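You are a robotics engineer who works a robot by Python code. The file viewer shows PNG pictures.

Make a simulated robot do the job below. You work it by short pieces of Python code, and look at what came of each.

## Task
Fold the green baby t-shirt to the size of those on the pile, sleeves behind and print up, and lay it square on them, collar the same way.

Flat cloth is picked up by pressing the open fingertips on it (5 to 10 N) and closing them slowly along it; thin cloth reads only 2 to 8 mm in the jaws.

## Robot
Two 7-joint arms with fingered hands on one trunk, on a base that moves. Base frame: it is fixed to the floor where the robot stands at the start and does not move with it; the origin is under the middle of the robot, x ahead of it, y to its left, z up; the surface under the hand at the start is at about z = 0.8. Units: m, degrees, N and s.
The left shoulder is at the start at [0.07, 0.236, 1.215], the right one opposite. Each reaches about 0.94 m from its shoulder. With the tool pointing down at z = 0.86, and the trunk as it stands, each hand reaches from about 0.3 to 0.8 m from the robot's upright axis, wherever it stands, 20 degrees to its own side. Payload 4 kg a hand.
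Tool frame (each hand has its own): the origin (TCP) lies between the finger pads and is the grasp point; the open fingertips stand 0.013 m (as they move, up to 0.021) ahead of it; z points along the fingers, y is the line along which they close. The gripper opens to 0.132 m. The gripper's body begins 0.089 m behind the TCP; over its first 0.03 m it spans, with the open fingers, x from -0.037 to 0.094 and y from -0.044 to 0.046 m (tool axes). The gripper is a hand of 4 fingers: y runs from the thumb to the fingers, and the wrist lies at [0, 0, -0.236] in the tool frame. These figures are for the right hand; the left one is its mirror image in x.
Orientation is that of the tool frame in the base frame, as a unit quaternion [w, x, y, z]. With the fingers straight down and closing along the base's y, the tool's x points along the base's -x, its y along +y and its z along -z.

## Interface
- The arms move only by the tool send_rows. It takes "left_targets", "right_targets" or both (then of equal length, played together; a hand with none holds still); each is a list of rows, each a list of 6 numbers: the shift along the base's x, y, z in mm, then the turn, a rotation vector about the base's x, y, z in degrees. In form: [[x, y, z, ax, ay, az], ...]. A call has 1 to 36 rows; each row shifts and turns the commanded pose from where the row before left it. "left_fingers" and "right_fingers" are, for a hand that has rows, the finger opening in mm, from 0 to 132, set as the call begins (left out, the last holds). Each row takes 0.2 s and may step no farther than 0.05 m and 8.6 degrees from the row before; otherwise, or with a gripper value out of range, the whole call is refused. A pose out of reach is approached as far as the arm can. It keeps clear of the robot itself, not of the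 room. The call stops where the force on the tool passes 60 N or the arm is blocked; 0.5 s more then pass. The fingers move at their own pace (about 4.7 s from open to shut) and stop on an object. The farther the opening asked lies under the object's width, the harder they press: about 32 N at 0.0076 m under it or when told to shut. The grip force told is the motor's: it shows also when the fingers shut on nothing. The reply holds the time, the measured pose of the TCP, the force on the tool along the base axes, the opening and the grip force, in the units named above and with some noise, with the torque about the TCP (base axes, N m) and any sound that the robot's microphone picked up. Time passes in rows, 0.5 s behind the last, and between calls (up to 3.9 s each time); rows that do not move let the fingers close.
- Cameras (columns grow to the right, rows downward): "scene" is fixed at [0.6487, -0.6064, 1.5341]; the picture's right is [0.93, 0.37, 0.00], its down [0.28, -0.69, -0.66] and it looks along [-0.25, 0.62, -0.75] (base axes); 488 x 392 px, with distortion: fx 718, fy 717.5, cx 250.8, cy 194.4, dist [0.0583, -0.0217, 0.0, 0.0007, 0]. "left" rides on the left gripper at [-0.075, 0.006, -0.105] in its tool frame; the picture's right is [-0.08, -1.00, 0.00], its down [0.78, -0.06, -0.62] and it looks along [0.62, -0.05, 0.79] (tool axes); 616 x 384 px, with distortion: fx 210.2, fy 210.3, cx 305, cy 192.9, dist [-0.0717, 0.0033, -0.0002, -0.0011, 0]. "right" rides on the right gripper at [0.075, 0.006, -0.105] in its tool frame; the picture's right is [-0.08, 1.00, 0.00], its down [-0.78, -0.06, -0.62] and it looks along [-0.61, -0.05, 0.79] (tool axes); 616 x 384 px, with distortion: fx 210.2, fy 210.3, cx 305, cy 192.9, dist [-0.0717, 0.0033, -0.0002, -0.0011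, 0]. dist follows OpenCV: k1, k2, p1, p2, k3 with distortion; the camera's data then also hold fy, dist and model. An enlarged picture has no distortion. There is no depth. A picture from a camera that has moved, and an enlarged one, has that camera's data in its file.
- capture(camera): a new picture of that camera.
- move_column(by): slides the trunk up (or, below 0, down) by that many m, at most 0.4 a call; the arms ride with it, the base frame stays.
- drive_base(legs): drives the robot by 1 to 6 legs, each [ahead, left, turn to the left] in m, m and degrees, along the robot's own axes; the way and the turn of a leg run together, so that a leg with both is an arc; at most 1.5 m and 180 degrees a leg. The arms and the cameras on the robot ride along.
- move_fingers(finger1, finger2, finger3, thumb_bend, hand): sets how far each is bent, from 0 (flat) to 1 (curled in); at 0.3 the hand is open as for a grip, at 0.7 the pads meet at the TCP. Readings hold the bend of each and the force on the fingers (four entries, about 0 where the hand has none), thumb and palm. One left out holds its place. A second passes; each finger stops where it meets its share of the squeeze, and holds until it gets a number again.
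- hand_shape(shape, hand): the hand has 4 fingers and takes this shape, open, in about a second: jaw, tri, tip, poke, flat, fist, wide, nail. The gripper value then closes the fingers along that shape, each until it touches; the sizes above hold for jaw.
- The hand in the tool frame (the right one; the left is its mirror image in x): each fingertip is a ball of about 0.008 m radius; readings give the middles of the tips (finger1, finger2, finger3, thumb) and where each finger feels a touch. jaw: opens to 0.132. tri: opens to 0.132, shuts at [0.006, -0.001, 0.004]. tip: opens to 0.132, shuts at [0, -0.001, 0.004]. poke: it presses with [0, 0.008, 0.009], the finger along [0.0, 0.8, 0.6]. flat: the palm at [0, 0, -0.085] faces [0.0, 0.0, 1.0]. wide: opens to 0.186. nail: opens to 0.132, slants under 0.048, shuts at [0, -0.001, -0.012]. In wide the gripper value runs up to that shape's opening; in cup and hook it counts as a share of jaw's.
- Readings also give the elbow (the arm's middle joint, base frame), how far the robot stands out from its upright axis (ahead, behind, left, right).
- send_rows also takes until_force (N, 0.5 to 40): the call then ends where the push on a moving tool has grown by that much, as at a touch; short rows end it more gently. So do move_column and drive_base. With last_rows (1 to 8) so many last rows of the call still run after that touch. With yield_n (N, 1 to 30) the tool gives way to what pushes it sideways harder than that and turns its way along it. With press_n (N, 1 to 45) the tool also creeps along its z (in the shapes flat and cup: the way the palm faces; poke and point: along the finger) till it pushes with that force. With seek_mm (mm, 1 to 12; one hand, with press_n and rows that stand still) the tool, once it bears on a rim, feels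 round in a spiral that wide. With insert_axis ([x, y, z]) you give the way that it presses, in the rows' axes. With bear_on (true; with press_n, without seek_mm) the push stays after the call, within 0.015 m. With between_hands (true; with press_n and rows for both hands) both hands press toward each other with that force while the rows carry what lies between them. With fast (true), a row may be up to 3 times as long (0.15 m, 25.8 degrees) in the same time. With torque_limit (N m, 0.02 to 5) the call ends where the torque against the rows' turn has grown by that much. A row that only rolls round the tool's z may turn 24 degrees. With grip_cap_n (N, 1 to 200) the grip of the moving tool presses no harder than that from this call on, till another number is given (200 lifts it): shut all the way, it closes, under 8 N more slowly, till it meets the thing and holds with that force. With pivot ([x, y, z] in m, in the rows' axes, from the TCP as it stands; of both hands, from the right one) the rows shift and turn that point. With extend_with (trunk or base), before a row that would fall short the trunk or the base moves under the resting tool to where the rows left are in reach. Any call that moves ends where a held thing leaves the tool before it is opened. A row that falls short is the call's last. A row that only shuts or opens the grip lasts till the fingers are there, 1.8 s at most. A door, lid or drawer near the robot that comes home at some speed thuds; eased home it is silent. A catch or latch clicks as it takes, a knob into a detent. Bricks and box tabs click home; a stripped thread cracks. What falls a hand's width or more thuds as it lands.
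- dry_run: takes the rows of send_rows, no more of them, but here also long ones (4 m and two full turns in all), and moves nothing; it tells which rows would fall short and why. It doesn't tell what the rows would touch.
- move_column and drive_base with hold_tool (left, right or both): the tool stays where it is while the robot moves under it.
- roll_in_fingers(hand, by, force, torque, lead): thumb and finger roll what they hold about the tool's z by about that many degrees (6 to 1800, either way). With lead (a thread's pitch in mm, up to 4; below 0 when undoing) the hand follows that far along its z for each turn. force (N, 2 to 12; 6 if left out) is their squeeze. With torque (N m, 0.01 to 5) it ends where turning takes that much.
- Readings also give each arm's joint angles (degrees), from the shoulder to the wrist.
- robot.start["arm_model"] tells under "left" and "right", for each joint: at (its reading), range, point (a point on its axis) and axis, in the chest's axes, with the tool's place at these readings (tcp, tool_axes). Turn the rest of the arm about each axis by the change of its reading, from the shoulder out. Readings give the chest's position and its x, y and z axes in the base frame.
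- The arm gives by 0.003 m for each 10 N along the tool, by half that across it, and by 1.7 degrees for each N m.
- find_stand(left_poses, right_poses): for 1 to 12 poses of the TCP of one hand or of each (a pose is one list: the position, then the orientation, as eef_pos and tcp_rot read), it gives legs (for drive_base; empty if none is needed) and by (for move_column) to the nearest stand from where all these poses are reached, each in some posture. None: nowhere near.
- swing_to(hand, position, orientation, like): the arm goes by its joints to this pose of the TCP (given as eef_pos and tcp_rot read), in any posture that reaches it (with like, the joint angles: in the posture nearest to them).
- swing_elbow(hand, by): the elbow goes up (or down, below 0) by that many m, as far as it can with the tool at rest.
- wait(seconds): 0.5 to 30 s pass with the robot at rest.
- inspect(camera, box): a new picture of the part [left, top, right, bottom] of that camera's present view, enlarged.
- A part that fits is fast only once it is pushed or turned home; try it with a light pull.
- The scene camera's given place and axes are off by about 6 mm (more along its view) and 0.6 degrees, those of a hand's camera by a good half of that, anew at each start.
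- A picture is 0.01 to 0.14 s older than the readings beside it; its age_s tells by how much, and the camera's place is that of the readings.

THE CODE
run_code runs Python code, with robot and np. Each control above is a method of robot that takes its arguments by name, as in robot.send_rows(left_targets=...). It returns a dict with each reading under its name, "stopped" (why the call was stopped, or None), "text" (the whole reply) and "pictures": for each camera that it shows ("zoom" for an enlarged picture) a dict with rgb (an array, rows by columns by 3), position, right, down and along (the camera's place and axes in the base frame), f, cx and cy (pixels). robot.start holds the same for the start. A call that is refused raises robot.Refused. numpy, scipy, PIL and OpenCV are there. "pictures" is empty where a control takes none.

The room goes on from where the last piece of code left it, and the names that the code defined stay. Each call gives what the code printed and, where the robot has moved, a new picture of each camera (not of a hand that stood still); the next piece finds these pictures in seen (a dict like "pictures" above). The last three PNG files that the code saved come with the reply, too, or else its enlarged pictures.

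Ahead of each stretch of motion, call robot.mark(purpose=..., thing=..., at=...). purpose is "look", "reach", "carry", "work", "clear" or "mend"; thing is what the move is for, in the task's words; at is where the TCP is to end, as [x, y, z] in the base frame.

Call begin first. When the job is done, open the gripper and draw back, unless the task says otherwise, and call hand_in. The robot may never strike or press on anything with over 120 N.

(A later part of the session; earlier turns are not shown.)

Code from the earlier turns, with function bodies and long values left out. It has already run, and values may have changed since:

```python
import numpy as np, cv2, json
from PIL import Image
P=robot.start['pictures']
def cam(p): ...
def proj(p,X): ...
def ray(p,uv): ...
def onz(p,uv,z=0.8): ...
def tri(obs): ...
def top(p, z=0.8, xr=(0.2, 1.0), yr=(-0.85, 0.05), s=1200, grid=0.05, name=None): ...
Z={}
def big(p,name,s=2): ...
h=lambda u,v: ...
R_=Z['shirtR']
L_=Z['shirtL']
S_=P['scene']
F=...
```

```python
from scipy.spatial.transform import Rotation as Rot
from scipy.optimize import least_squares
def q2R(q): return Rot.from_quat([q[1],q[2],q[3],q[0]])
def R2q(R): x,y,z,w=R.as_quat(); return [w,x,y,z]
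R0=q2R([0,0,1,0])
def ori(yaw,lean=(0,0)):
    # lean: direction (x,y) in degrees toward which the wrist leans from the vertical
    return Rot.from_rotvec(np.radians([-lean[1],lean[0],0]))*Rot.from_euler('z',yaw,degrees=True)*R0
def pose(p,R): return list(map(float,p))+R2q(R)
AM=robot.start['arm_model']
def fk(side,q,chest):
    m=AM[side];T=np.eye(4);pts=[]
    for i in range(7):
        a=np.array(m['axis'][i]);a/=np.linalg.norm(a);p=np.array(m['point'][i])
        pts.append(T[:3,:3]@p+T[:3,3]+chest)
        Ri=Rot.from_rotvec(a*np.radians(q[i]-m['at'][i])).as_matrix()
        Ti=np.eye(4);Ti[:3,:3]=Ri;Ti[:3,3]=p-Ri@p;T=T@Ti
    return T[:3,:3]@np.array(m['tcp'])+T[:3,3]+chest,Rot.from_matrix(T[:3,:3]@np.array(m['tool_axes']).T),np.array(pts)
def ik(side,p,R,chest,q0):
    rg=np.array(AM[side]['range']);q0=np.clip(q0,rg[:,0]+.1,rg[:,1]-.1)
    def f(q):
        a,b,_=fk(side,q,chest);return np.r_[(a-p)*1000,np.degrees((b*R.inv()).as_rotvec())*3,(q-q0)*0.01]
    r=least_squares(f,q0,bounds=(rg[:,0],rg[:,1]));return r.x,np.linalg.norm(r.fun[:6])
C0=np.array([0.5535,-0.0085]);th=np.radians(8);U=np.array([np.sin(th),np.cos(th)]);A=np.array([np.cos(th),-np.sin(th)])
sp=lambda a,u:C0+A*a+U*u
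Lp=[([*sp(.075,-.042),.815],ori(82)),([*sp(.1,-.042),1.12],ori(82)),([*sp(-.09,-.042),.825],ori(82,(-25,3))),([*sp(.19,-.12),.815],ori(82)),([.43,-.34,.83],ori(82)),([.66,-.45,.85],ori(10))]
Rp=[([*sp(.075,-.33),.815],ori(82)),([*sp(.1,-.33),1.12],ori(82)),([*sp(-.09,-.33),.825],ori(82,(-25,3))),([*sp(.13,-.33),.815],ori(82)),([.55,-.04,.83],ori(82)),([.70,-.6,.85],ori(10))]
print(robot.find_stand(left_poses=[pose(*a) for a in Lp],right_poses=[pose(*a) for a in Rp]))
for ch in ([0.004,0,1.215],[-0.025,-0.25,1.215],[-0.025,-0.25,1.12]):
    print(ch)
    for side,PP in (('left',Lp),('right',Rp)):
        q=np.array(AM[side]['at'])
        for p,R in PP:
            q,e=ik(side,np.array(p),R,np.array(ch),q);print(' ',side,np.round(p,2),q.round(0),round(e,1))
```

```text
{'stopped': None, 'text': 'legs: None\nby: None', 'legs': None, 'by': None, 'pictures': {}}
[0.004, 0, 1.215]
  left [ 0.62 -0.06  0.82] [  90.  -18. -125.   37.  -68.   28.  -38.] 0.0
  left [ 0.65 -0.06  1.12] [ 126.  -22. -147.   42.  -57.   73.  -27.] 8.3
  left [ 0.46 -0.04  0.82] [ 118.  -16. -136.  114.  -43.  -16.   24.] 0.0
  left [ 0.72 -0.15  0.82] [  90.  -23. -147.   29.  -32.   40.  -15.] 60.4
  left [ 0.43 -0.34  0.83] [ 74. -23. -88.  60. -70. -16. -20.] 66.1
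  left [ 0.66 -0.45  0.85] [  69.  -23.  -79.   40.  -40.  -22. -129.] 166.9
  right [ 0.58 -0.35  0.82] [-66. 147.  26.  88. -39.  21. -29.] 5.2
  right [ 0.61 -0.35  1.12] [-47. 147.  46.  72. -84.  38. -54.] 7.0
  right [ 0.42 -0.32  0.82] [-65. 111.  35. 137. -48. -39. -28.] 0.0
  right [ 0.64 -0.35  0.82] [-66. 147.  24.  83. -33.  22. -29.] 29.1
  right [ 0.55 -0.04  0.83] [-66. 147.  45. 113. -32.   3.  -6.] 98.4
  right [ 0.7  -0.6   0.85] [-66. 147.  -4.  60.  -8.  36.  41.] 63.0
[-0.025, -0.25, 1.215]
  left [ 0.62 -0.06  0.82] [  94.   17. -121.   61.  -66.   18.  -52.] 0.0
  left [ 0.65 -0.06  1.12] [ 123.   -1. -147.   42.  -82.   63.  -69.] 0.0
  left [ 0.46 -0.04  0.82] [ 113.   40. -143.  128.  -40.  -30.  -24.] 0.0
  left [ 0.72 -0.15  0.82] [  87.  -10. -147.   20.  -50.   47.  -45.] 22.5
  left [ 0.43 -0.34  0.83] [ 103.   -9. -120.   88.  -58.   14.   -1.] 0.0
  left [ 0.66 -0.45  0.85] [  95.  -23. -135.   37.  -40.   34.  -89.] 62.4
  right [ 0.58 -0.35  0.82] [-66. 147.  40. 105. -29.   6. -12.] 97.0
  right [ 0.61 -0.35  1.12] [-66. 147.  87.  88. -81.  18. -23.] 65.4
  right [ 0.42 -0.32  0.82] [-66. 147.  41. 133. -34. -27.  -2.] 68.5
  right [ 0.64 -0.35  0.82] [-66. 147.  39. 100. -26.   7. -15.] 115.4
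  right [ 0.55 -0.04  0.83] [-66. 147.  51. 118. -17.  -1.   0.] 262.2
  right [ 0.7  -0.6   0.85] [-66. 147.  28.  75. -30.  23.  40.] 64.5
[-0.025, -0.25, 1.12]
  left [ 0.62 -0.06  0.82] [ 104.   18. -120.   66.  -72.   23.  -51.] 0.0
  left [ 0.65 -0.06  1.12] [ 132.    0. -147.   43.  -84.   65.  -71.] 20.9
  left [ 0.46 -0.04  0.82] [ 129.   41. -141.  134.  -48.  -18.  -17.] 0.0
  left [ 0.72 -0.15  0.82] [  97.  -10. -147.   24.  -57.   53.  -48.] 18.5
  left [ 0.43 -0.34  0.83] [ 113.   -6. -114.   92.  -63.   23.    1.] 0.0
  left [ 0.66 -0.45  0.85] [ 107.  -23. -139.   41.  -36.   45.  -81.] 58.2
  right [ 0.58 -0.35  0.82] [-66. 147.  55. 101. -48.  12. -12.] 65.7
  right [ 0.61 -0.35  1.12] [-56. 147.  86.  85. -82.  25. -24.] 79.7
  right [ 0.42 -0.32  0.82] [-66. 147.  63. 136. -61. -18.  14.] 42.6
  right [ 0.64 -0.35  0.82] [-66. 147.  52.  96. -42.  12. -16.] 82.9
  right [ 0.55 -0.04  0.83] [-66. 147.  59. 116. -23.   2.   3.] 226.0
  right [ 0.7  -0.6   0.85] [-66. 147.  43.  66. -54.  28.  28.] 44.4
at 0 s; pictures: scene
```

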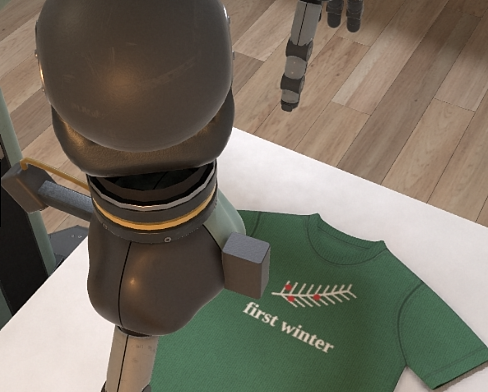

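```python
import time
def rotm(a,t):
    K=np.array([[0,-a[2],a[1]],[a[2],0,-a[0]],[-a[1],a[0],0]]);return np.eye(3)+np.sin(t)*K+(1-np.cos(t))*K@K
MM={s:dict(ax=np.array(AM[s]['axis'])/np.linalg.norm(AM[s]['axis'],axis=1)[:,None],pt=np.array(AM[s]['point']),at=np.array(AM[s]['at']),rg=np.array(AM[s]['range']),tcp=np.array(AM[s]['tcp']),Rt=Rot.from_matrix(np.array(AM[s]['tool_axes']).T).as_matrix()) for s in AM}
def fkj(s,q,chest):
    m=MM[s];R=np.eye(3);t=np.zeros(3);ps=[];ax=[]
    for i in range(7):
        ps.append(R@m['pt'][i]+t);ax.append(R@m['ax'][i])
        Ri=rotm(m['ax'][i],np.radians(q[i]-m['at'][i]));t=t+R@(m['pt'][i]-Ri@m['pt'][i]);R=R@Ri
    p=R@m['tcp']+t;ps=np.array(ps);ax=np.array(ax)
    return p+chest,R@m['Rt'],np.vstack([np.cross(ax,p-ps).T,ax.T*0.3]),ps+chest
def ik2(s,p,R,chest,q0,it=60):
    m=MM[s];lo,hi=m['rg'].T;q=np.clip(np.array(q0,float),lo,hi);Rm=R.as_matrix()
    for k in range(it):
        a,b,J,_=fkj(s,q,chest);E=Rm@b.T
        w=np.array([E[2,1]-E[1,2],E[0,2]-E[2,0],E[1,0]-E[0,1]])/2;sn=np.linalg.norm(w)
        w=w/(sn+1e-12)*np.arctan2(sn,(np.trace(E)-1)/2)
        e=np.r_[p-a,w*0.3]
        g=np.radians(np.where(q<lo+20,lo+20-q,0)+np.where(q>hi-20,hi-20-q,0))*(0.3 if k<it-8 else 0)
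        Jm=J.copy();free=np.ones(7)
        for _ in range(3):
            Jm=J*free;Ji=Jm.T@np.linalg.inv(Jm@Jm.T+4e-4*np.eye(6));dq=(Ji@e+(np.eye(7)-Ji@Jm)@g)*free
            bad=((q<=lo+1e-6)&(dq<0))|((q>=hi-1e-6)&(dq>0))
            if not bad.any():break
            free[bad]=0
        dq=np.degrees(dq);dq*=min(1,20/(np.abs(dq).max()+1e-9));q=np.clip(q+dq,lo,hi)
    return q,np.linalg.norm(e)*1000,min((q-lo).min(),(hi-q).min())
rng=np.random.default_rng(0)
def allik(s,p,R,chest,n=14):
    out=[]
    for i in range(n):
        q,e,mg=ik2(s,np.array(p),R,np.array(chest),rng.uniform(*MM[s]['rg'].T))
        if e<1.5 and not any(np.abs(q-o[0]).max()<35 for o in out): out.append((q,mg))
    return out
t=time.time()
for ch in ([0.004,0,1.215],[-0.025,-0.25,1.215],[-0.025,-0.25,1.4]):
    print(ch)
    for side,PP in (('left',Lp),('right',Rp)):
        for p,R in PP:
            print(' ',side,np.round(p,2),[(q.round(0).astype(int).tolist(),round(m)) for q,m in allik(side,p,R,ch)])
print(time.time()-t)
```

```text
[0.004, 0, 1.215]
  left [ 0.62 -0.06  0.82] [([91, -18, -126, 37, -67, 29, -37], 5)]
  left [ 0.65 -0.06  1.12] [([100, -22, 26, 2, -63, -115, -101], 0)]
  left [ 0.46 -0.04  0.82] [([104, -4, -123, 113, -60, -23, 16], 19), ([32, 12, -74, 114, 45, -106, -157], 9)]
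  left [ 0.72 -0.15  0.82] []
  left [ 0.43 -0.34  0.83] []
  left [ 0.66 -0.45  0.85] []
  right [ 0.58 -0.35  0.82] [([103, -15, 130, 83, 55, 17, 29], 8), ([101, 42, -127, 81, -62, 12, -42], 20)]
  right [ 0.61 -0.35  1.12] [([134, -8, 134, 74, 68, 52, 39], 13)]
  right [ 0.42 -0.32  0.82] [([37, 75, -55, 136, -72, -42, -33], 8), ([-52, 128, 12, 137, -30, -37, -24], 7), ([80, 76, -104, 136, -61, -40, -31], 8), ([113, -20, 143, 137, 45, -38, -3], 3), ([-15, 0, 10, 137, 21, -98, 159], 7)]
  right [ 0.64 -0.35  0.82] [([37, 11, -3, 72, 31, -112, 154], 3), ([95, -10, 121, 62, 65, 17, 43], 13), ([97, 34, -126, 63, -63, 19, -49], 21), ([40, 2, 26, 70, -41, -113, -155], 2)]
  right [ 0.55 -0.04  0.83] [([104, 7, -127, 86, -55, 17, -2], 20)]
  right [ 0.7  -0.6   0.85] []
[-0.025, -0.25, 1.215]
  left [ 0.62 -0.06  0.82] [([40, -8, 12, 69, -39, -112, -155], 3), ([39, 1, -16, 70, 32, -111, 154], 4), ([95, 17, -122, 61, -65, 18, -51], 19), ([101, -23, 137, 65, 54, 27, 36], 0)]
  left [ 0.65 -0.06  1.12] [([123, 0, -147, 43, -81, 63, -68], 0)]
  left [ 0.46 -0.04  0.82] [([5, 22, -29, 126, 60, -102, 148], 13), ([-65, 143, 34, 128, -37, -30, -23], 1), ([101, 48, -127, 127, -51, -33, -29], 17)]
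  left [ 0.72 -0.15  0.82] []
  left [ 0.43 -0.34  0.83] [([98, -7, -114, 86, -65, 10, -4], 16)]
  left [ 0.66 -0.45  0.85] []
  right [ 0.58 -0.35  0.82] [([95, 12, -119, 70, -65, 14, -22], 19), ([32, -9, -9, 80, -6, -113, -154], 2)]
  right [ 0.61 -0.35  1.12] [([130, 0, -138, 62, -70, 57, -28], 9), ([130, -22, 147, 56, 82, 51, 79], 0)]
  right [ 0.42 -0.32  0.82] [([105, 8, -127, 124, -65, -28, 31], 19), ([9, 17, -42, 127, -2, -106, -125], 9), ([0, 0, -23, 126, -42, -108, -110], 7)]
  right [ 0.64 -0.35  0.82] [([93, 3, -125, 49, -64, 25, -31], 20), ([42, -9, -4, 64, -14, -107, -149], 8), ([49, -7, -27, 52, 59, -108, 153], 7)]
  right [ 0.55 -0.04  0.83] []
  right [ 0.7  -0.6   0.85] [([60, 7, 0, 37, 27, -98, -133], 17)]
[-0.025, -0.25, 1.4]
  left [ 0.62 -0.06  0.82] [([52, 5, -27, 21, -51, -58, -128], 19), ([39, -7, -1, 40, 24, -78, 153], 16), ([69, -1, -132, 19, -52, 28, -60], 15), ([69, -8, 129, 19, 52, 28, 53], 15)]
  left [ 0.65 -0.06  1.12] [([109, 12, -130, 58, -68, 34, -51], 16)]
  left [ 0.46 -0.04  0.82] [([70, 44, -123, 104, -24, -41, -56], 24), ([-12, -11, 5, 105, 8, -67, 155], 12)]
  left [ 0.72 -0.15  0.82] []
  left [ 0.43 -0.34  0.83] [([72, -11, -119, 62, -60, -4, -22], 12), ([15, -13, -39, 72, 4, -92, -151], 10), ([18, -21, -43, 61, 61, -88, 157], 2)]
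  left [ 0.66 -0.45  0.85] []
  right [ 0.58 -0.35  0.82] [([30, -6, -12, 53, -7, -84, -151], 17), ([69, 1, -111, 34, -60, 5, -43], 24), ([35, -16, -5, 43, 47, -76, 156], 7)]
  right [ 0.61 -0.35  1.12] [([111, 8, -128, 70, -64, 31, -20], 19)]
  right [ 0.42 -0.32  0.82] [([9, 24, -59, 103, 15, -77, -125], 38), ([-10, -9, -31, 99, 58, -58, 157], 14), ([34, 28, -77, 100, -51, -71, -46], 33), ([17, 27, -62, 103, -19, -77, -90], 38)]
  right [ 0.64 -0.35  0.82] [([54, -14, 5, 10, 27, -62, 172], 0), ([49, -7, -13, 21, -17, -70, -143], 16)]
  right [ 0.55 -0.04  0.83] []
  right [ 0.7  -0.6   0.85] []
6.893311262130737
at 0 s; pictures: none, as the robot has not moved
```

```python
def to_chest(p,R,base,cz):
    H=Rot.from_euler('z',base[2],degrees=True)
    return H.inv().apply(np.array(p)-np.array([base[0],base[1],cz]))-np.array([0.006,-0.002,0]),H.inv()*R
def chk(side,PP,base,cz,q=None,show=True):
    q=np.array(q if q is not None else [100,20,-122,75,-62,15,-30.]);out=[]
    for p,R in PP:
        pc,Rc=to_chest(p,R,base,cz);q,e,m=ik2(side,pc,Rc,np.zeros(3),q);out.append((round(e,1),round(m)))
        if show:print('  ',side,np.round(p,3),q.round(0),round(e,1),round(m))
    return out
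ln=lambda d:tuple(-A*d)
def path1(u):
    return [([*sp(.075,u),.86],ori(82)),([*sp(.075,u),.815],ori(82)),([*sp(.08,u),.95],ori(82,ln(8))),([*sp(.09,u),1.11],ori(82,ln(20))),([*sp(0,u),.97],ori(82,ln(25))),([*sp(-.125,u),.825],ori(82,ln(30)))]
for cz in (1.215,1.3):
    print(cz)
    chk('left',path1(-.042)+[([*sp(.135,-.125),.815],ori(82)),([*sp(-.1,-.125),.83],ori(82,ln(25)))],[-0.01,-0.21,-7],cz)
    chk('right',path1(-.33)+[([*sp(.08,-.33),.815],ori(82))],[-0.01,-0.21,-7],cz)
print(onz(P['left'],[[240,188],[405,215],[520,235],[250,0]],0.797))
print(onz(P['right'],[[210,208],[400,215],[185,175],[135,0]],0.797))
```

```text
1.215
   left [ 0.622 -0.061  0.86 ] [ 105.   27. -125.   81.  -64.   17.  -38.] 0.0 20
   left [ 0.622 -0.061  0.815] [ 100.   26. -126.   78.  -60.   15.  -38.] 0.0 21
   left [ 0.627 -0.061  0.95 ] [ 117.   32. -126.   92.  -64.   15.  -33.] 0.0 20
   left [ 0.637 -0.063  1.11 ] [ 137.   33. -128.   98.  -65.   20.  -29.] 0.0 19
   left [ 0.548 -0.05   0.97 ] [ 126.   46. -127.  126.  -62.  -10.  -16.] 0.0 18
   left [ 0.424 -0.033  0.825] [  95.   54. -126.  142.  -59.  -52.  -13.] 0.0 2
   left [ 0.67  -0.151  0.815] [  94.    8. -125.   53.  -64.   23.  -42.] 0.0 20
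   left [ 0.437 -0.118  0.83 ] [ 102.   29. -126.  134.  -65.  -37.   10.] 0.0 10
   right [ 0.582 -0.346  0.86 ] [ 102.    8. -122.   74.  -64.   20.  -22.] 0.0 20
   right [ 0.582 -0.346  0.815] [  98.    7. -124.   71.  -61.   18.  -22.] 0.0 23
   right [ 0.587 -0.346  0.95 ] [ 114.   11. -121.   85.  -64.   18.  -15.] 0.0 20
   right [ 0.597 -0.348  1.11 ] [ 134.   13. -121.   92.  -64.   22.  -11.] 0.0 20
   right [ 0.508 -0.335  0.97 ] [ 125.   15. -122.  119.  -60.   -5.   11.] 0.0 24
   right [ 0.384 -0.318  0.825] [ 107.   -4. -131.  132.  -68.  -35.   45.] 0.0 12
   right [ 0.587 -0.346  0.815] [  99.    5. -127.   70.  -58.   20.  -21.] 0.0 20
1.3
   left [ 0.622 -0.061  0.86 ] [  95.   25. -127.   75.  -57.   13.  -39.] 0.0 20
   left [ 0.622 -0.061  0.815] [  90.   23. -127.   70.  -55.   12.  -41.] 0.0 20
   left [ 0.627 -0.061  0.95 ] [ 105.   33. -123.   89.  -61.    6.  -35.] 0.0 23
   left [ 0.637 -0.063  1.11 ] [ 126.   37. -123.  102.  -64.    8.  -28.] 0.0 20
   left [ 0.548 -0.05   0.97 ] [ 112.   46. -127.  123.  -56.  -22.  -20.] 0.0 20
   left [ 0.424 -0.033  0.825] [  78.   57. -127.  131.  -30.  -59.  -44.] 0.0 13
   left [ 0.67  -0.151  0.815] [  81.    4. -119.   36.  -64.   18.  -52.] 0.0 20
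   left [ 0.437 -0.118  0.83 ] [  78.   36. -116.  124.  -63.  -50.   -8.] 0.0 20
   right [ 0.582 -0.346  0.86 ] [  92.    6. -122.   66.  -61.   14.  -25.] 0.0 23
   right [ 0.582 -0.346  0.815] [  87.    4. -124.   61.  -58.   13.  -27.] 0.0 23
   right [ 0.587 -0.346  0.95 ] [ 102.   12. -118.   82.  -64.    8.  -18.] 0.0 20
   right [ 0.597 -0.348  1.11 ] [ 123.   15. -119.   95.  -64.   10.   -9.] 0.0 20
   right [ 0.508 -0.335  0.97 ] [ 112.   14. -124.  116.  -60.  -17.    9.] 0.0 23
   right [ 0.384 -0.318  0.825] [  89.    0. -133.  120.  -69.  -47.   35.] 0.0 14
   right [ 0.587 -0.346  0.815] [  88.    2. -127.   60.  -56.   16.  -26.] 0.0 20
[[ 0.2814  0.128   0.797 ]
 [ 0.2344 -0.2611  0.797 ]
 [ 0.1822 -0.6445  0.797 ]
 [ 0.5992  0.0866  0.797 ]]
[[ 0.8073 -0.6981  0.797 ]
 [ 0.8766 -0.174   0.797 ]
 [ 0.6974 -0.7221  0.797 ]
 [ 0.3637 -0.6734  0.797 ]]
at 0 s; pictures: none, as the robot has not moved
```

```python
def world(p,base,cz):
    H=Rot.from_euler('z',base[2],degrees=True);return H.apply(p+np.array([0.006,-0.002,0]))+np.array([base[0],base[1],cz])
for base in ([-0.015,-0.22,-7],[0,0,0]):
    pc,Rc=to_chest([*sp(.075,-.33),.96],ori(82),base,1.215)
    q1,e,m=ik2('right',pc,Rc,np.zeros(3),[110,12,-121,85,-64,18,-15.]);print(base,q1.round(0),e,m)
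    q0=MM['right']['at']
    for s in np.linspace(0,1,11):
        p,R,_,ps=fkj('right',q0+(q1-q0)*s,np.zeros(3));print('  ',world(p,base,1.215).round(3),R[:,2].round(2),'elbow',world(ps[3],base,1.215).round(2))
r=robot.inspect(camera='right',box=[0,60,200,240])
```

```text
[-0.015, -0.22, -7] [ 115.    5. -125.   75.  -64.   33.  -19.] 2.07599123170718e-11 19.98318337986437
   [ 0.453 -0.692  1.121] [-0. -0. -1.] elbow [ 0.16 -0.69  1.44]
   [ 0.4   -0.789  1.115] [ 0.11  0.12 -0.99] elbow [ 0.07 -0.75  1.41]
   [ 0.359 -0.831  1.062] [ 0.2   0.29 -0.94] elbow [ 0.02 -0.79  1.35]
   [ 0.355 -0.813  0.985] [ 0.24  0.48 -0.85] elbow [ 0.   -0.81  1.27]
   [ 0.388 -0.743  0.918] [ 0.22  0.65 -0.73] elbow [ 0.03 -0.81  1.19]
   [ 0.438 -0.638  0.882] [ 0.12  0.77 -0.63] elbow [ 0.09 -0.8   1.14]
   [ 0.482 -0.52   0.876] [-0.03  0.81 -0.59] elbow [ 0.17 -0.77  1.12]
   [ 0.507 -0.416  0.887] [-0.19  0.74 -0.64] elbow [ 0.25 -0.72  1.14]
   [ 0.52  -0.347  0.901] [-0.26  0.57 -0.78] elbow [ 0.32 -0.66  1.2 ]
   [ 0.541 -0.324  0.918] [-0.21  0.31 -0.93] elbow [ 0.35 -0.59  1.27]
   [ 0.582 -0.346  0.96 ] [ 0.  0. -1.] elbow [ 0.35 -0.51  1.35]
[0, 0, 0] [ 121.   41. -132.   87.  -71.   24.  -40.] 4.969822284913902e-11 13.328207091332231
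   [ 0.522 -0.412  1.121] [-0. -0. -1.] elbow [ 0.23 -0.45  1.44]
   [ 0.479 -0.516  1.129] [ 0.09  0.05 -0.99] elbow [ 0.16 -0.5   1.43]
   [ 0.432 -0.577  1.094] [ 0.16  0.15 -0.98] elbow [ 0.1  -0.54  1.39]
   [ 0.406 -0.589  1.032] [ 0.2   0.28 -0.94] elbow [ 0.07 -0.57  1.33]
   [ 0.407 -0.558  0.965] [ 0.2   0.41 -0.89] elbow [ 0.07 -0.58  1.27]
   [ 0.431 -0.496  0.913] [ 0.16  0.53 -0.83] elbow [ 0.1  -0.58  1.22]
   [ 0.464 -0.421  0.884] [ 0.08  0.59 -0.8 ] elbow [ 0.15 -0.57  1.19]
   [ 0.494 -0.355  0.876] [-0.01  0.57 -0.82] elbow [ 0.21 -0.55  1.19]
   [ 0.521 -0.314  0.884] [-0.08  0.46 -0.88] elbow [ 0.27 -0.52  1.21]
   [ 0.549 -0.31   0.909] [-0.08  0.26 -0.96] elbow [ 0.31 -0.49  1.27]
   [ 0.582 -0.346  0.96 ] [ 0. -0. -1.] elbow [ 0.32 -0.45  1.34]
at 0 s; pictures: 010_zoom.png
```

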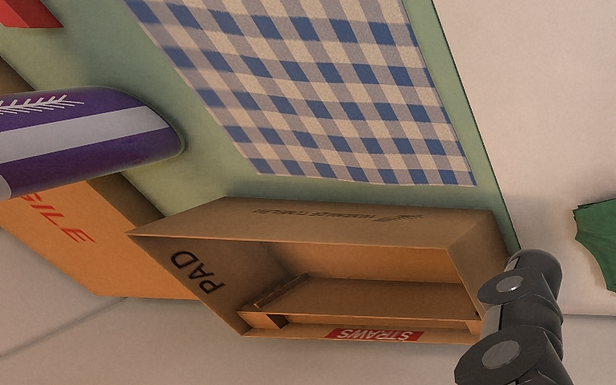

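```python
def show(r,sides=('left','right')):
    print('t',r.get('time'),'stopped',r.get('stopped'))
    for s in sides:
        if s+'_eef_pos' not in r: continue
        R=q2R(r[s+'_tcp_rot']);M=R.as_matrix()
        print(s,np.round(r[s+'_eef_pos'],4),'z',M[:,2].round(3),'y',M[:,1].round(3),'F',r[s+'_force'],'open',r[s+'_opening'],'grip',r[s+'_finger_force'])
        print('    q',r[s+'_joint angles'],'tips',r[s+'_fingertips'],'ff',r[s+'_finger forces'])
    print('base',r.get('robot x, y, heading'),'chest',r.get('chest position'))
pt=np.array([*sp(.07,-.335),1.02])
q1,e,m=ik2('right',*to_chest(pt,ori(82),[0,0,0],1.215),np.zeros(3),[125,40,-125,88,-70,24,-35.]);print(q1,e,m)
robot.mark(purpose='reach',thing='green baby t-shirt (hem)',at=[float(x) for x in pt])
r=robot.swing_to(hand='right',position=[float(x) for x in pt],orientation=[float(x) for x in R2q(ori(82))],like=[float(x) for x in q1])
show(r);print(r['text'][:300])
```

```text
[ 129.0609   40.1115 -135.0465   87.5251  -74.0045   29.7091  -42.1122] 6.31303736472059e-11 9.995540186520671
t 7.2 stopped None
left [0.4873 0.0028 1.0561] z [-0.     0.006 -1.   ] y [-0.008  1.     0.006] F [0.0, 0.1, 0.0] open 0.132 grip 0.0
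    q [127.4, 9.4, -110.4, 98.6, -71.2, 34.2, -91.4] tips [[-0.0232, 0.0748, 0.0047], [0.0, 0.0746, 0.0052], [0.0228, 0.0739, 0.0051], [-0.0004, -0.0765, 0.0038]] ff [0.0, 0.0, 0.0, 0.1, 0.0, 0.1]
right [ 0.5765 -0.3498  1.0202] z [ 0.     0.006 -1.   ] y [-0.991  0.137  0.   ] F [0.1, 0.1, -0.1] open 0.132 grip 0.0
    q [128.4, 41.3, -132.2, 87.7, -76.3, 28.3, -42.9] tips [[0.0239, 0.0737, 0.0054], [0.0005, 0.0747, 0.005], [-0.0228, 0.0747, 0.005], [0.0003, -0.0754, 0.0049]] ff [0.0, 0.1, 0.0, 0.1, 0.0, 0.0]
base [-0.0017, 0.0004, 0.0] chest [0.0046, -0.0018, 1.2147]
time: 7.2
left_eef_pos: [0.4873, 0.0028, 1.0561]
left_tcp_rot: [0.0, -0.004, 1.0, 0.003]
left_force: [0.0, 0.1, 0.0]
left_torque: [-0.01, 0.0, 0.01]
left_opening: 0.132
left_finger_force: 0.0
left_shape: jaw
left_bend: [0.3, 0.3, 0.3, 0.3]
left_finger forces: [0.0, 0.0, 0.0, 0.1, 0.0, 0.1]
left_fing
at 7 s; pictures: scene, right
```

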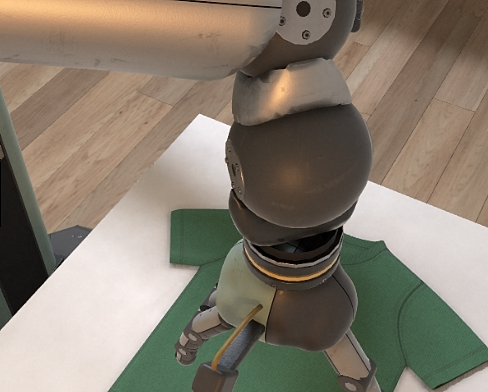

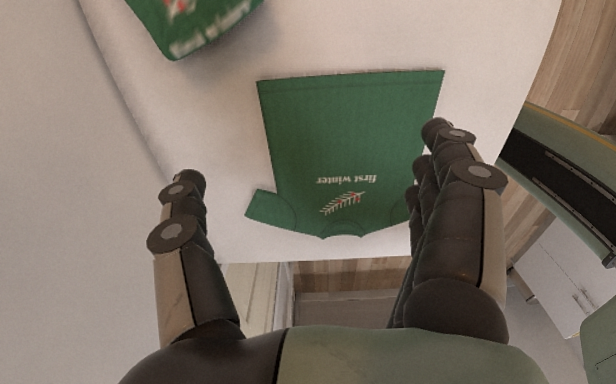

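```python
V1=dict(seen)
Z['pile3']=robot.inspect(camera='right',box=[115,0,275,75])['pictures']['zoom'];big(Z['pile3'],'a.png')
robot.mark(purpose='reach',thing='green baby t-shirt',at=[float(x) for x in pt])
r=robot.drive_base(legs=[[0.0,-0.22,-7]],hold_tool='both');show(r)
```

```text
t 12.6 stopped None
left [0.4873 0.0056 1.0562] z [ 0.  0. -1.] y [-0.006  1.     0.   ] F [-0.1, -0.1, -0.1] open 0.132 grip 0.1
    q [138.4, 48.1, -125.2, 115.4, -80.1, 28.6, -112.7] tips [[-0.0232, 0.0748, 0.0047], [0.0, 0.0746, 0.0052], [0.0228, 0.0739, 0.0051], [-0.0004, -0.0765, 0.0038]] ff [0.0, 0.0, 0.0, 0.0, 0.1, 0.1]
right [ 0.576  -0.3469  1.0204] z [-0.006  0.    -1.   ] y [-0.99   0.14   0.006] F [0.0, -0.3, 0.0] open 0.132 grip 0.0
    q [119.1, 7.4, -118.7, 75.0, -74.2, 34.1, -24.0] tips [[0.0239, 0.0737, 0.0054], [0.0005, 0.0747, 0.005], [-0.0228, 0.0747, 0.005], [0.0003, -0.0754, 0.0049]] ff [0.1, 0.0, 0.0, 0.0, 0.0, 0.0]
base [-0.0148, -0.2192, -7.2] chest [-0.0085, -0.2178, 1.2142]
at 13 s; pictures: scene, a.png
```

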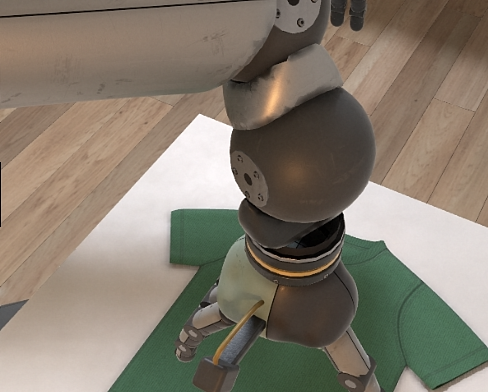

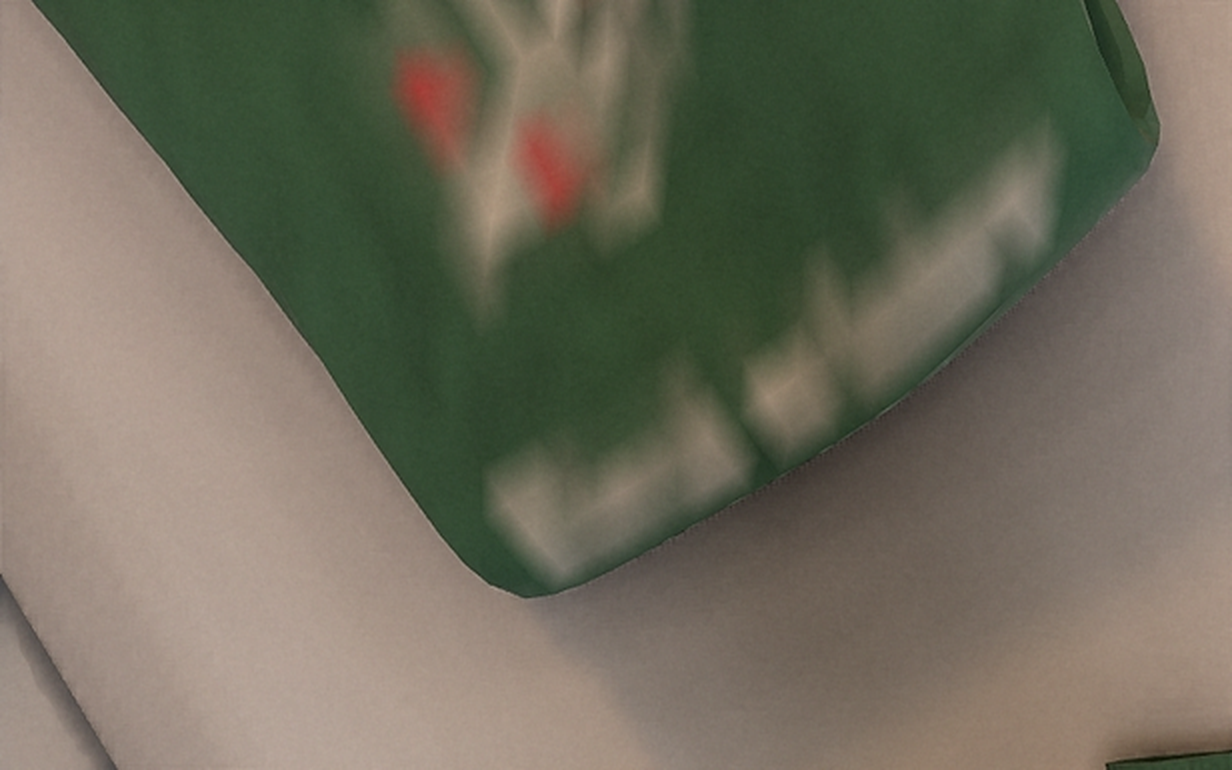

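```python
from scipy.spatial.transform import Slerp
from scipy.interpolate import PchipInterpolator
LAST=r
def cur(s): return np.array(LAST[s+'_eef_pos'],float),q2R(LAST[s+'_tcp_rot'])
def samples(start,way,n,ease=True,ts=None):
    ps=np.array([start[0]]+[np.array(w[0],float) for w in way]);Rs=Rot.concatenate([start[1]]+[w[1] for w in way])
    if ts is None:
        d=np.linalg.norm(np.diff(ps,axis=0),axis=1)+0.1*(Rs[1:]*Rs[:-1].inv()).magnitude()+1e-5;ts=np.r_[0,np.cumsum(d)]/d.sum()
    t=np.arange(1,n+1)/n
    if ease: t=0.5*t+0.5*(t*t*(3-2*t))
    t=np.clip(t,0,1);ts=np.array(ts,float);ts[-1]=1
    return list(zip(PchipInterpolator(ts,ps)(t),Slerp(ts,Rs)(t)))
def torows(start,S):
    p,R=start;rows=[]
    for q,Q in S:
        rows.append([float(x) for x in np.r_[(q-p)*1000,np.degrees((Q*R.inv()).as_rotvec())]]);p,R=q,Q
    return rows
def mk(n,left=None,right=None,ease=True,ts=None):
    kw={}
    for s,w in (('left',left),('right',right)):
        if w is not None: kw[s+'_targets']=torows(cur(s),samples(cur(s),w,n,ease,ts))
    return kw
def send(**kw):
    global LAST
    r=robot.send_rows(**kw);LAST=r;return r
def dry(kw):
    print(robot.dry_run(**kw)['text'][:700])
print('pile dots',tri([(Z['pile2'],h(780,515)),(Z['pile3'],h(432,95))]),tri([(Z['pile2'],h(815,463)),(Z['pile3'],h(552,170))]))
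print('pile corners',tri([(Z['pile2'],h(1028,592)),(Z['pile3'],h(525,597))]),tri([(Z['pile2'],h(832,75)),(Z['pile3'],h(1152,160))]))
print('hem by right cam',onz(V1['right'],[[257,81],[445,70],[245,215],[257,189]],0.8))
pl=np.array([*sp(.075,-.044),.875]);pr=np.array([*sp(.075,-.328),.875])
kw=mk(16,left=[(pl,ori(82))],right=[(pr,ori(82))]);dry(kw)
robot.mark(purpose='reach',thing='green baby t-shirt (shoulder and hem, on the fold line)',at=[float(x) for x in pl])
r=send(**kw,left_fingers=48,right_fingers=48);show(r)
```

```text
pile dots (array([ 0.6985, -0.4916,  0.8329]), [0.0017, 0.0017]) (array([ 0.6897, -0.4825,  0.8244]), [0.0015, 0.0015])
pile corners (array([ 0.7217, -0.4334,  0.8375]), [0.0009, 0.0009]) (array([ 0.5977, -0.4646,  0.8186]), [0.001, 0.001])
hem by right cam [[ 0.6388 -0.3834  0.8   ]
 [ 0.3769 -0.3457  0.8   ]
 [ 0.7554 -0.1413  0.8   ]
 [ 0.705  -0.2024  0.8   ]]
every row is in reach
left fingertips at the last pose, as now bent (base frame): [[0.551, -0.03, 0.871], [0.547, -0.053, 0.871], [0.544, -0.076, 0.871], [0.696, -0.074, 0.872]]
right fingertips at the last pose, as now bent (base frame): [[0.505, -0.359, 0.87], [0.509, -0.336, 0.87], [0.512, -0.313, 0.87], [0.656, -0.357, 0.871]]
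t 16.9 stopped None
left [ 0.621  -0.0632  0.876 ] z [-0.004 -0.001 -1.   ] y [-0.99   0.14   0.004] F [-0.1, 0.2, -0.2] open 0.048 grip 0.0
    q [105.8, 29.1, -122.6, 81.3, -67.3, 17.2, -39.3] tips [[-0.0233, 0.0313, 0.0049], [0.0001, 0.0321, 0.0047], [0.0222, 0.0318, 0.0053], [0.0001, -0.0339, 0.0029]] ff [0.0, 0.1, 0.0, 0.1, 0.0, 0.0]
right [ 0.5825 -0.347   0.874 ] z [ 0.  0. -1.] y [-0.99  0.14  0.  ] F [0.0, -0.4, 0.3] open 0.0485 grip 0.0
    q [105.2, 6.8, -123.0, 74.4, -63.4, 22.4, -20.4] tips [[0.0227, 0.0317, 0.0043], [0.0001, 0.0323, 0.0048], [-0.0235, 0.032, 0.0054], [-0.0004, -0.0336, 0.0027]] ff [0.0, 0.0, 0.0, 0.0, 0.0, 0.0]
base [-0.0148, -0.2192, -7.2] chest [-0.0077, -0.218, 1.2141]
at 17 s; pictures: scene, right, left
```

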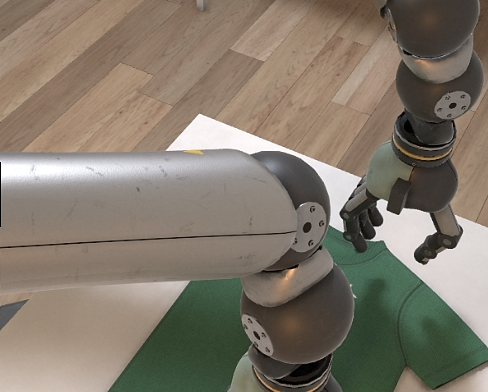

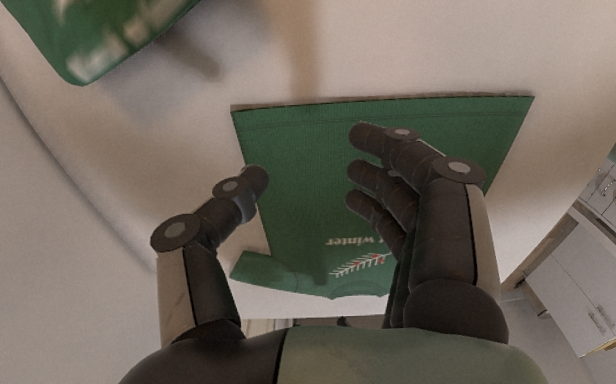

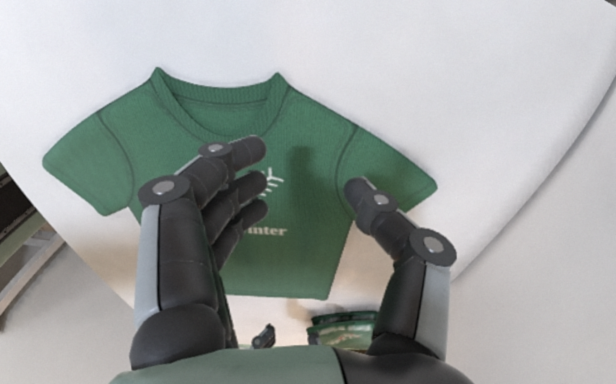

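```python
V2=dict(seen)
def tipsw(s,r=None):
    r=r or LAST;return q2R(r[s+'_tcp_rot']).apply(np.array(r[s+'_fingertips']))+np.array(r[s+'_eef_pos'])
def topm(p,z,xr,yr,s=1800,pts=(),name=None,grid=0.05):
    im=top(p,z,xr,yr,s,grid)
    for q in pts: cv2.circle(im,(int((yr[1]-q[1])*s),int((xr[1]-q[0])*s)),int(0.008*s),(255,255,0),1)
    if name: Image.fromarray(im).save(name)
    return im
T=np.vstack([tipsw('left'),tipsw('right')])
topm(seen['left'],0.8,(0.3,0.8),(-0.5,0.05),pts=T,name='a.png');topm(seen['right'],0.8,(0.3,0.8),(-0.55,0.0),pts=T,name='b.png')
print('tipN',tri([(seen['left'],[158,67]),(L_,h(87,426))]),'tipF',tri([(seen['left'],[279,73]),(L_,h(137,168))]))
print('hemF',tri([(seen['right'],[230,106]),(R_,h(163,665)),(V1['right'],[257,81])]),'hemN',tri([(seen['right'],[534,97]),(V1['right'],[445,70])]))
Z['pileL2']=robot.inspect(camera='left',box=[290,295,390,355])['pictures']['zoom'];big(Z['pileL2'],'c.png')
```

```text
tipN (array([0.5107, 0.0029, 0.798 ]), [0.0015, 0.0015]) tipF (array([ 0.6045, -0.01  ,  0.7981]), [0.0022, 0.0022])
hemF (array([ 0.6445, -0.3809,  0.7823]), [0.0019, 0.0024, 0.0014]) hemN (array([ 0.3756, -0.3437,  0.7969]), [0.0013, 0.0013])
at 17 s; pictures: a.png, b.png, c.png
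```

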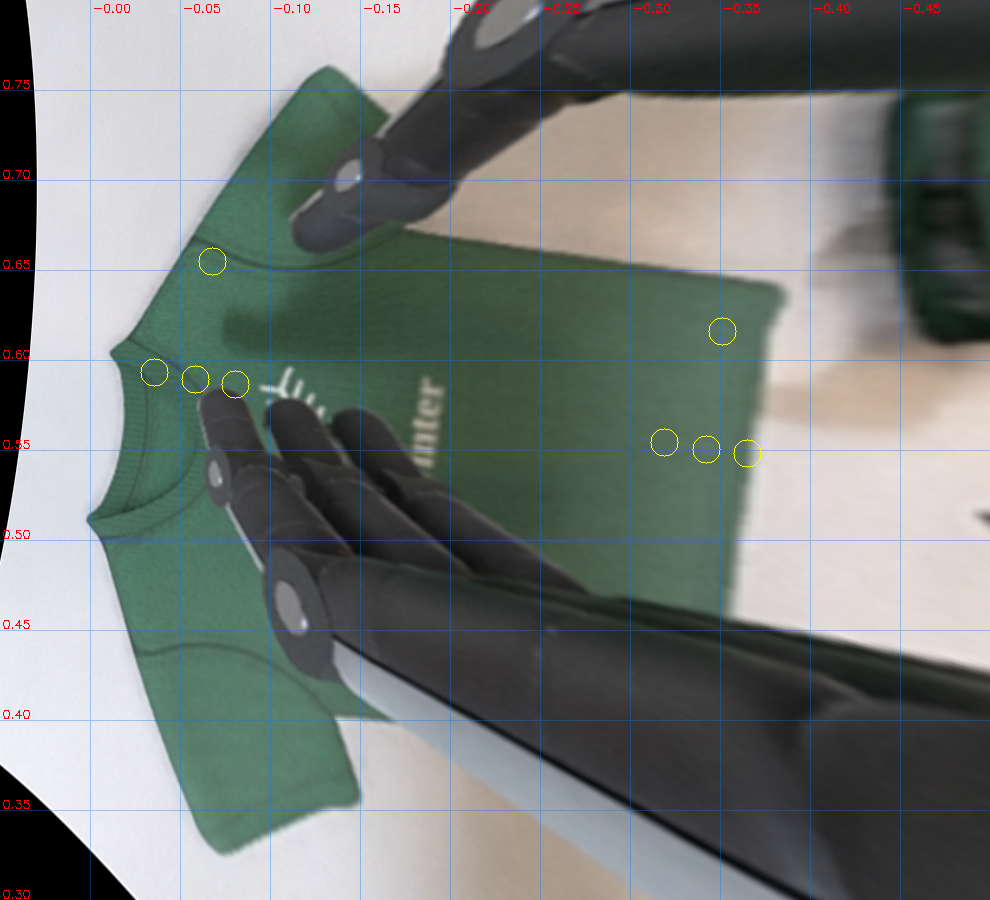

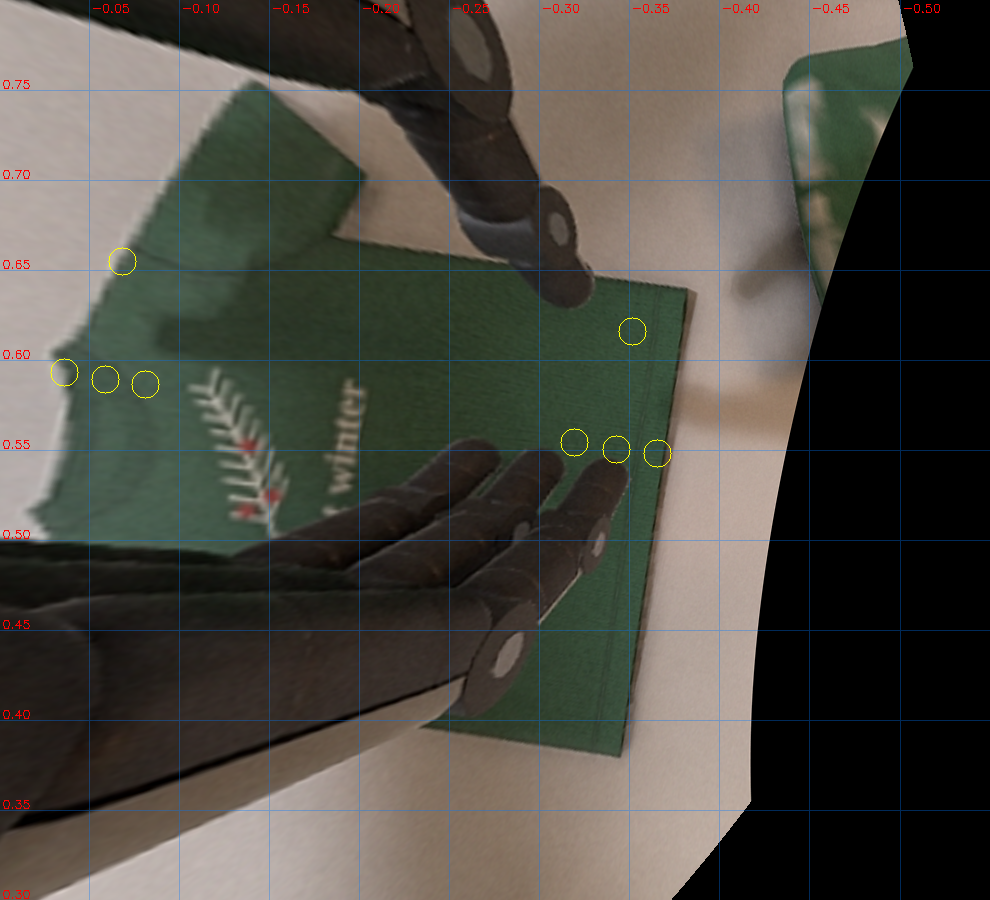

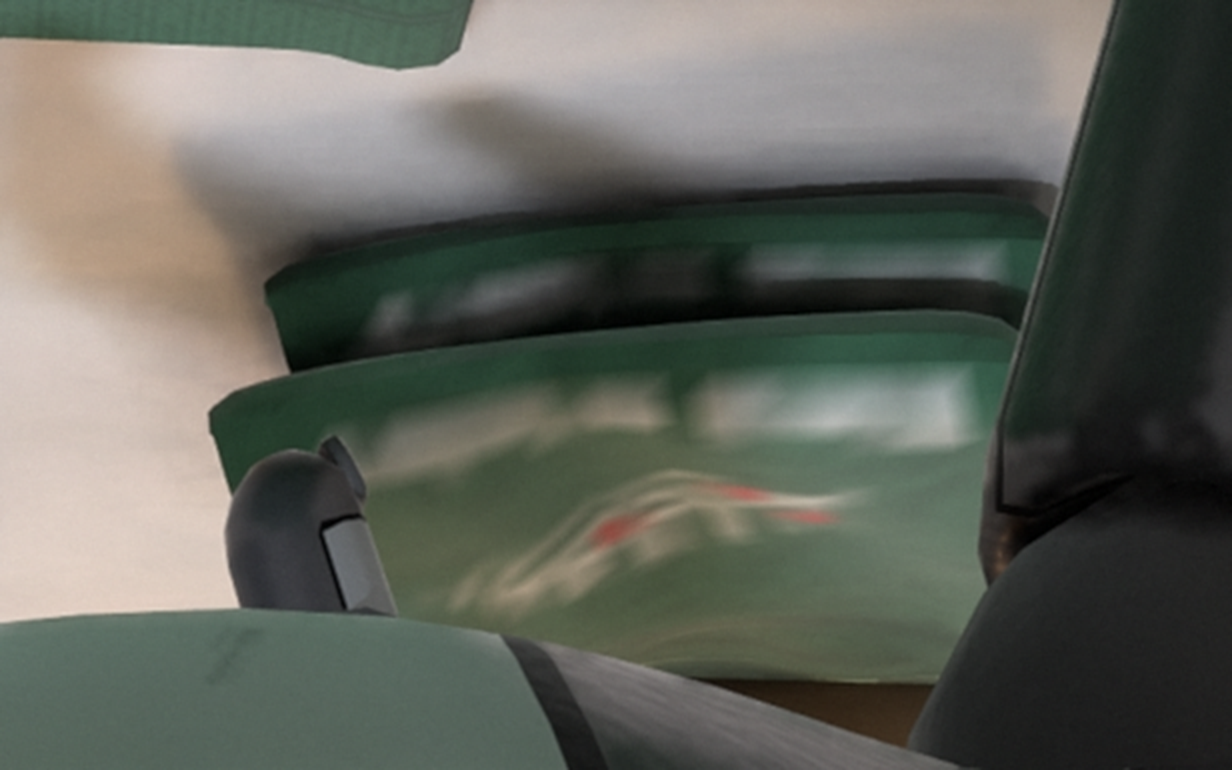

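```python
pl=np.array([0.625,-0.063,.822]);pr=np.array([0.5865,-0.349,.822])
Rg=ori(82,ln(-1.5))
robot.mark(purpose='reach',thing='green baby t-shirt (shoulder and hem, on the fold line)',at=[0.625,-0.063,0.812])
r=send(**mk(5,left=[(pl,Rg)],right=[(pr,Rg)]));show(r)
zr=lambda n:[[0.]*6 for _ in range(n)]
r=send(left_targets=zr(8),right_targets=zr(8),press_n=7);show(r);print(r['text'][:400])
```

```text
t 18.4 stopped None
left [ 0.6247 -0.0632  0.8223] z [-0.022  0.004 -1.   ] y [-0.99   0.141  0.023] F [0.0, 0.1, 0.0] open 0.048 grip 0.0
    q [99.7, 26.7, -123.8, 75.9, -64.0, 16.0, -41.0] tips [[-0.0233, 0.0313, 0.0049], [0.0001, 0.0321, 0.0047], [0.0222, 0.0318, 0.0053], [0.0001, -0.0339, 0.0029]] ff [0.0, 0.0, 0.1, 0.0, 0.1, 0.0]
right [ 0.586  -0.3484  0.8225] z [-0.027  0.    -1.   ] y [-0.99   0.141  0.027] F [-0.3, -0.1, -0.1] open 0.0485 grip 0.1
    q [99.3, 4.2, -125.4, 68.1, -61.1, 22.1, -22.7] tips [[0.0227, 0.0317, 0.0043], [0.0001, 0.0323, 0.0048], [-0.0235, 0.032, 0.0054], [-0.0004, -0.0336, 0.0027]] ff [0.1, 0.1, 0.0, 0.0, 0.0, 0.0]
base [-0.0148, -0.2192, -7.2] chest [-0.0075, -0.2181, 1.2141]
t 20.5 stopped None
left [ 0.6249 -0.0632  0.8153] z [-0.015  0.003 -1.   ] y [-0.99   0.141  0.016] F [-0.9, -0.2, 7.4] open 0.0478 grip 0.0
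    q [98.7, 26.4, -123.9, 75.1, -63.2, 15.5, -41.3] tips [[-0.0233, 0.0313, 0.0049], [0.0001, 0.0321, 0.0047], [0.0222, 0.0318, 0.0053], [-0.0004, -0.0326, 0.0038]] ff [0.0, 0.0, 0.0, 0.1, 0.1, 0.1]
right [ 0.5857 -0.3482  0.8098] z [-0.017 -0.002 -1.   ] y [-0.99   0.141  0.017] F [-0.9, 0.0, 9.5] open 0.0478 grip 0.1
    q [97.8, 3.9, -125.8, 67.0, -60.1, 21.1, -22.9] tips [[0.0227, 0.0317, 0.0043], [0.0001, 0.0323, 0.0048], [-0.0235, 0.032, 0.0054], [-0.0004, -0.0336, 0.0027]] ff [0.0, 0.0, 0.0, 0.1, 0.0, 0.0]
base [-0.0149, -0.2192, -7.2] chest [-0.0099, -0.2182, 1.2141]
time: 20.5
left_eef_pos: [0.6249, -0.0632, 0.8153]
left_tcp_rot: [-0.005, -0.655, 0.755, 0.006]
left_force: [-0.9, -0.2, 7.4]
left_mean force: [-0.32, 0.07, 4.96]
left_torque: [0.0, -0.17, 0.02]
left_opening: 0.0478
left_finger_force: 0.0
left_shape: jaw
left_bend: [0.55, 0.55, 0.55, 0.56]
left_finger forces: [0.0, 0.0, 0.0, 0.1, 0.1, 0.1]
left_fingertips: [[-0.0233, 0.0313, 0.0049], [0.0001, 0.03
at 20 s; pictures: scene, right, left
```

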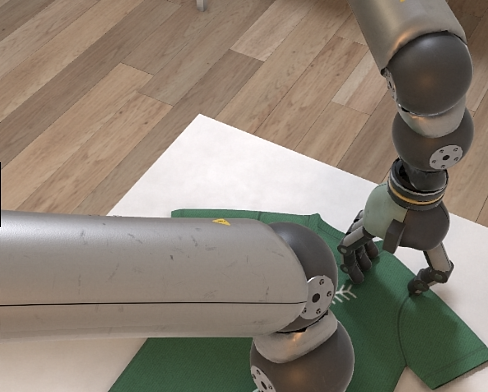

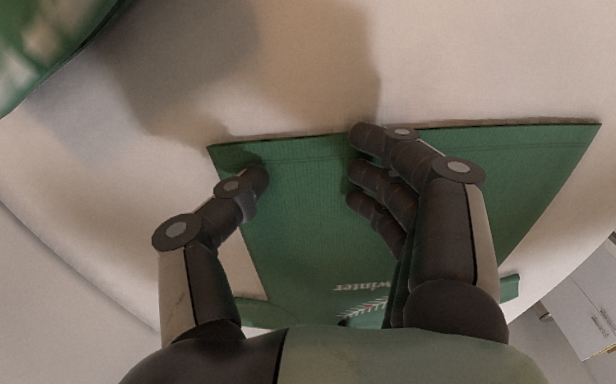

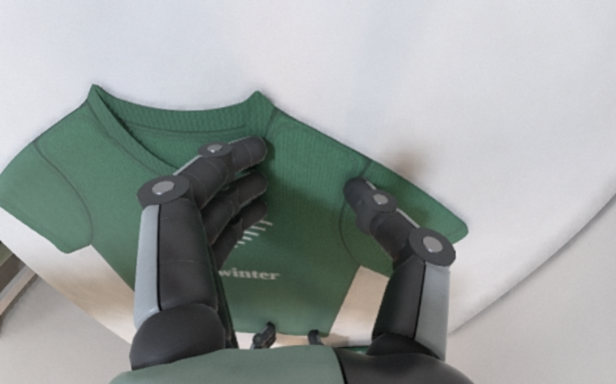

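```python
robot.mark(purpose='work',thing='green baby t-shirt (pinch up the fold line)',at=[0.625,-0.063,0.815])
r=send(left_targets=zr(10),right_targets=zr(10),left_fingers=0,right_fingers=0,press_n=7);show(r)
Z['r']=robot.inspect(camera='right',box=[220,90,420,240])['pictures']['zoom'];Z['l']=robot.inspect(camera='left',box=[200,80,400,240])['pictures']['zoom']
```

```text
t 25.4 stopped None
left [ 0.6249 -0.0647  0.8159] z [-0.021  0.003 -1.   ] y [-0.99   0.142  0.021] F [-0.3, -1.1, 8.9] open 0.0 grip 31.8
    q [98.7, 26.2, -123.8, 74.8, -63.5, 15.8, -41.5] tips [[-0.0229, -0.011, -0.0033], [0.0003, 0.0076, 0.0056], [0.0227, -0.0034, 0.0036], [-0.0006, -0.0089, 0.0029]] ff [0.0, 0.1, 0.0, 0.0, 0.1, 0.0]
right [ 0.5865 -0.3473  0.8105] z [-0.022  0.004 -1.   ] y [-0.99   0.137  0.023] F [1.5, 2.5, 5.8] open 0.0 grip 32.2
    q [97.8, 3.8, -125.7, 66.7, -60.2, 21.6, -23.2] tips [[0.0226, -0.0106, -0.0023], [-0.0006, 0.0089, 0.0066], [-0.023, -0.0085, 0.0018], [-0.0004, -0.0107, 0.0025]] ff [0.0, 0.0, 0.0, 0.0, 0.0, 0.1]
base [-0.0149, -0.2192, -7.2] chest [-0.0093, -0.2181, 1.2139]
at 25 s; pictures: scene, right, left, 024_zoom.png, 025_zoom.png
```

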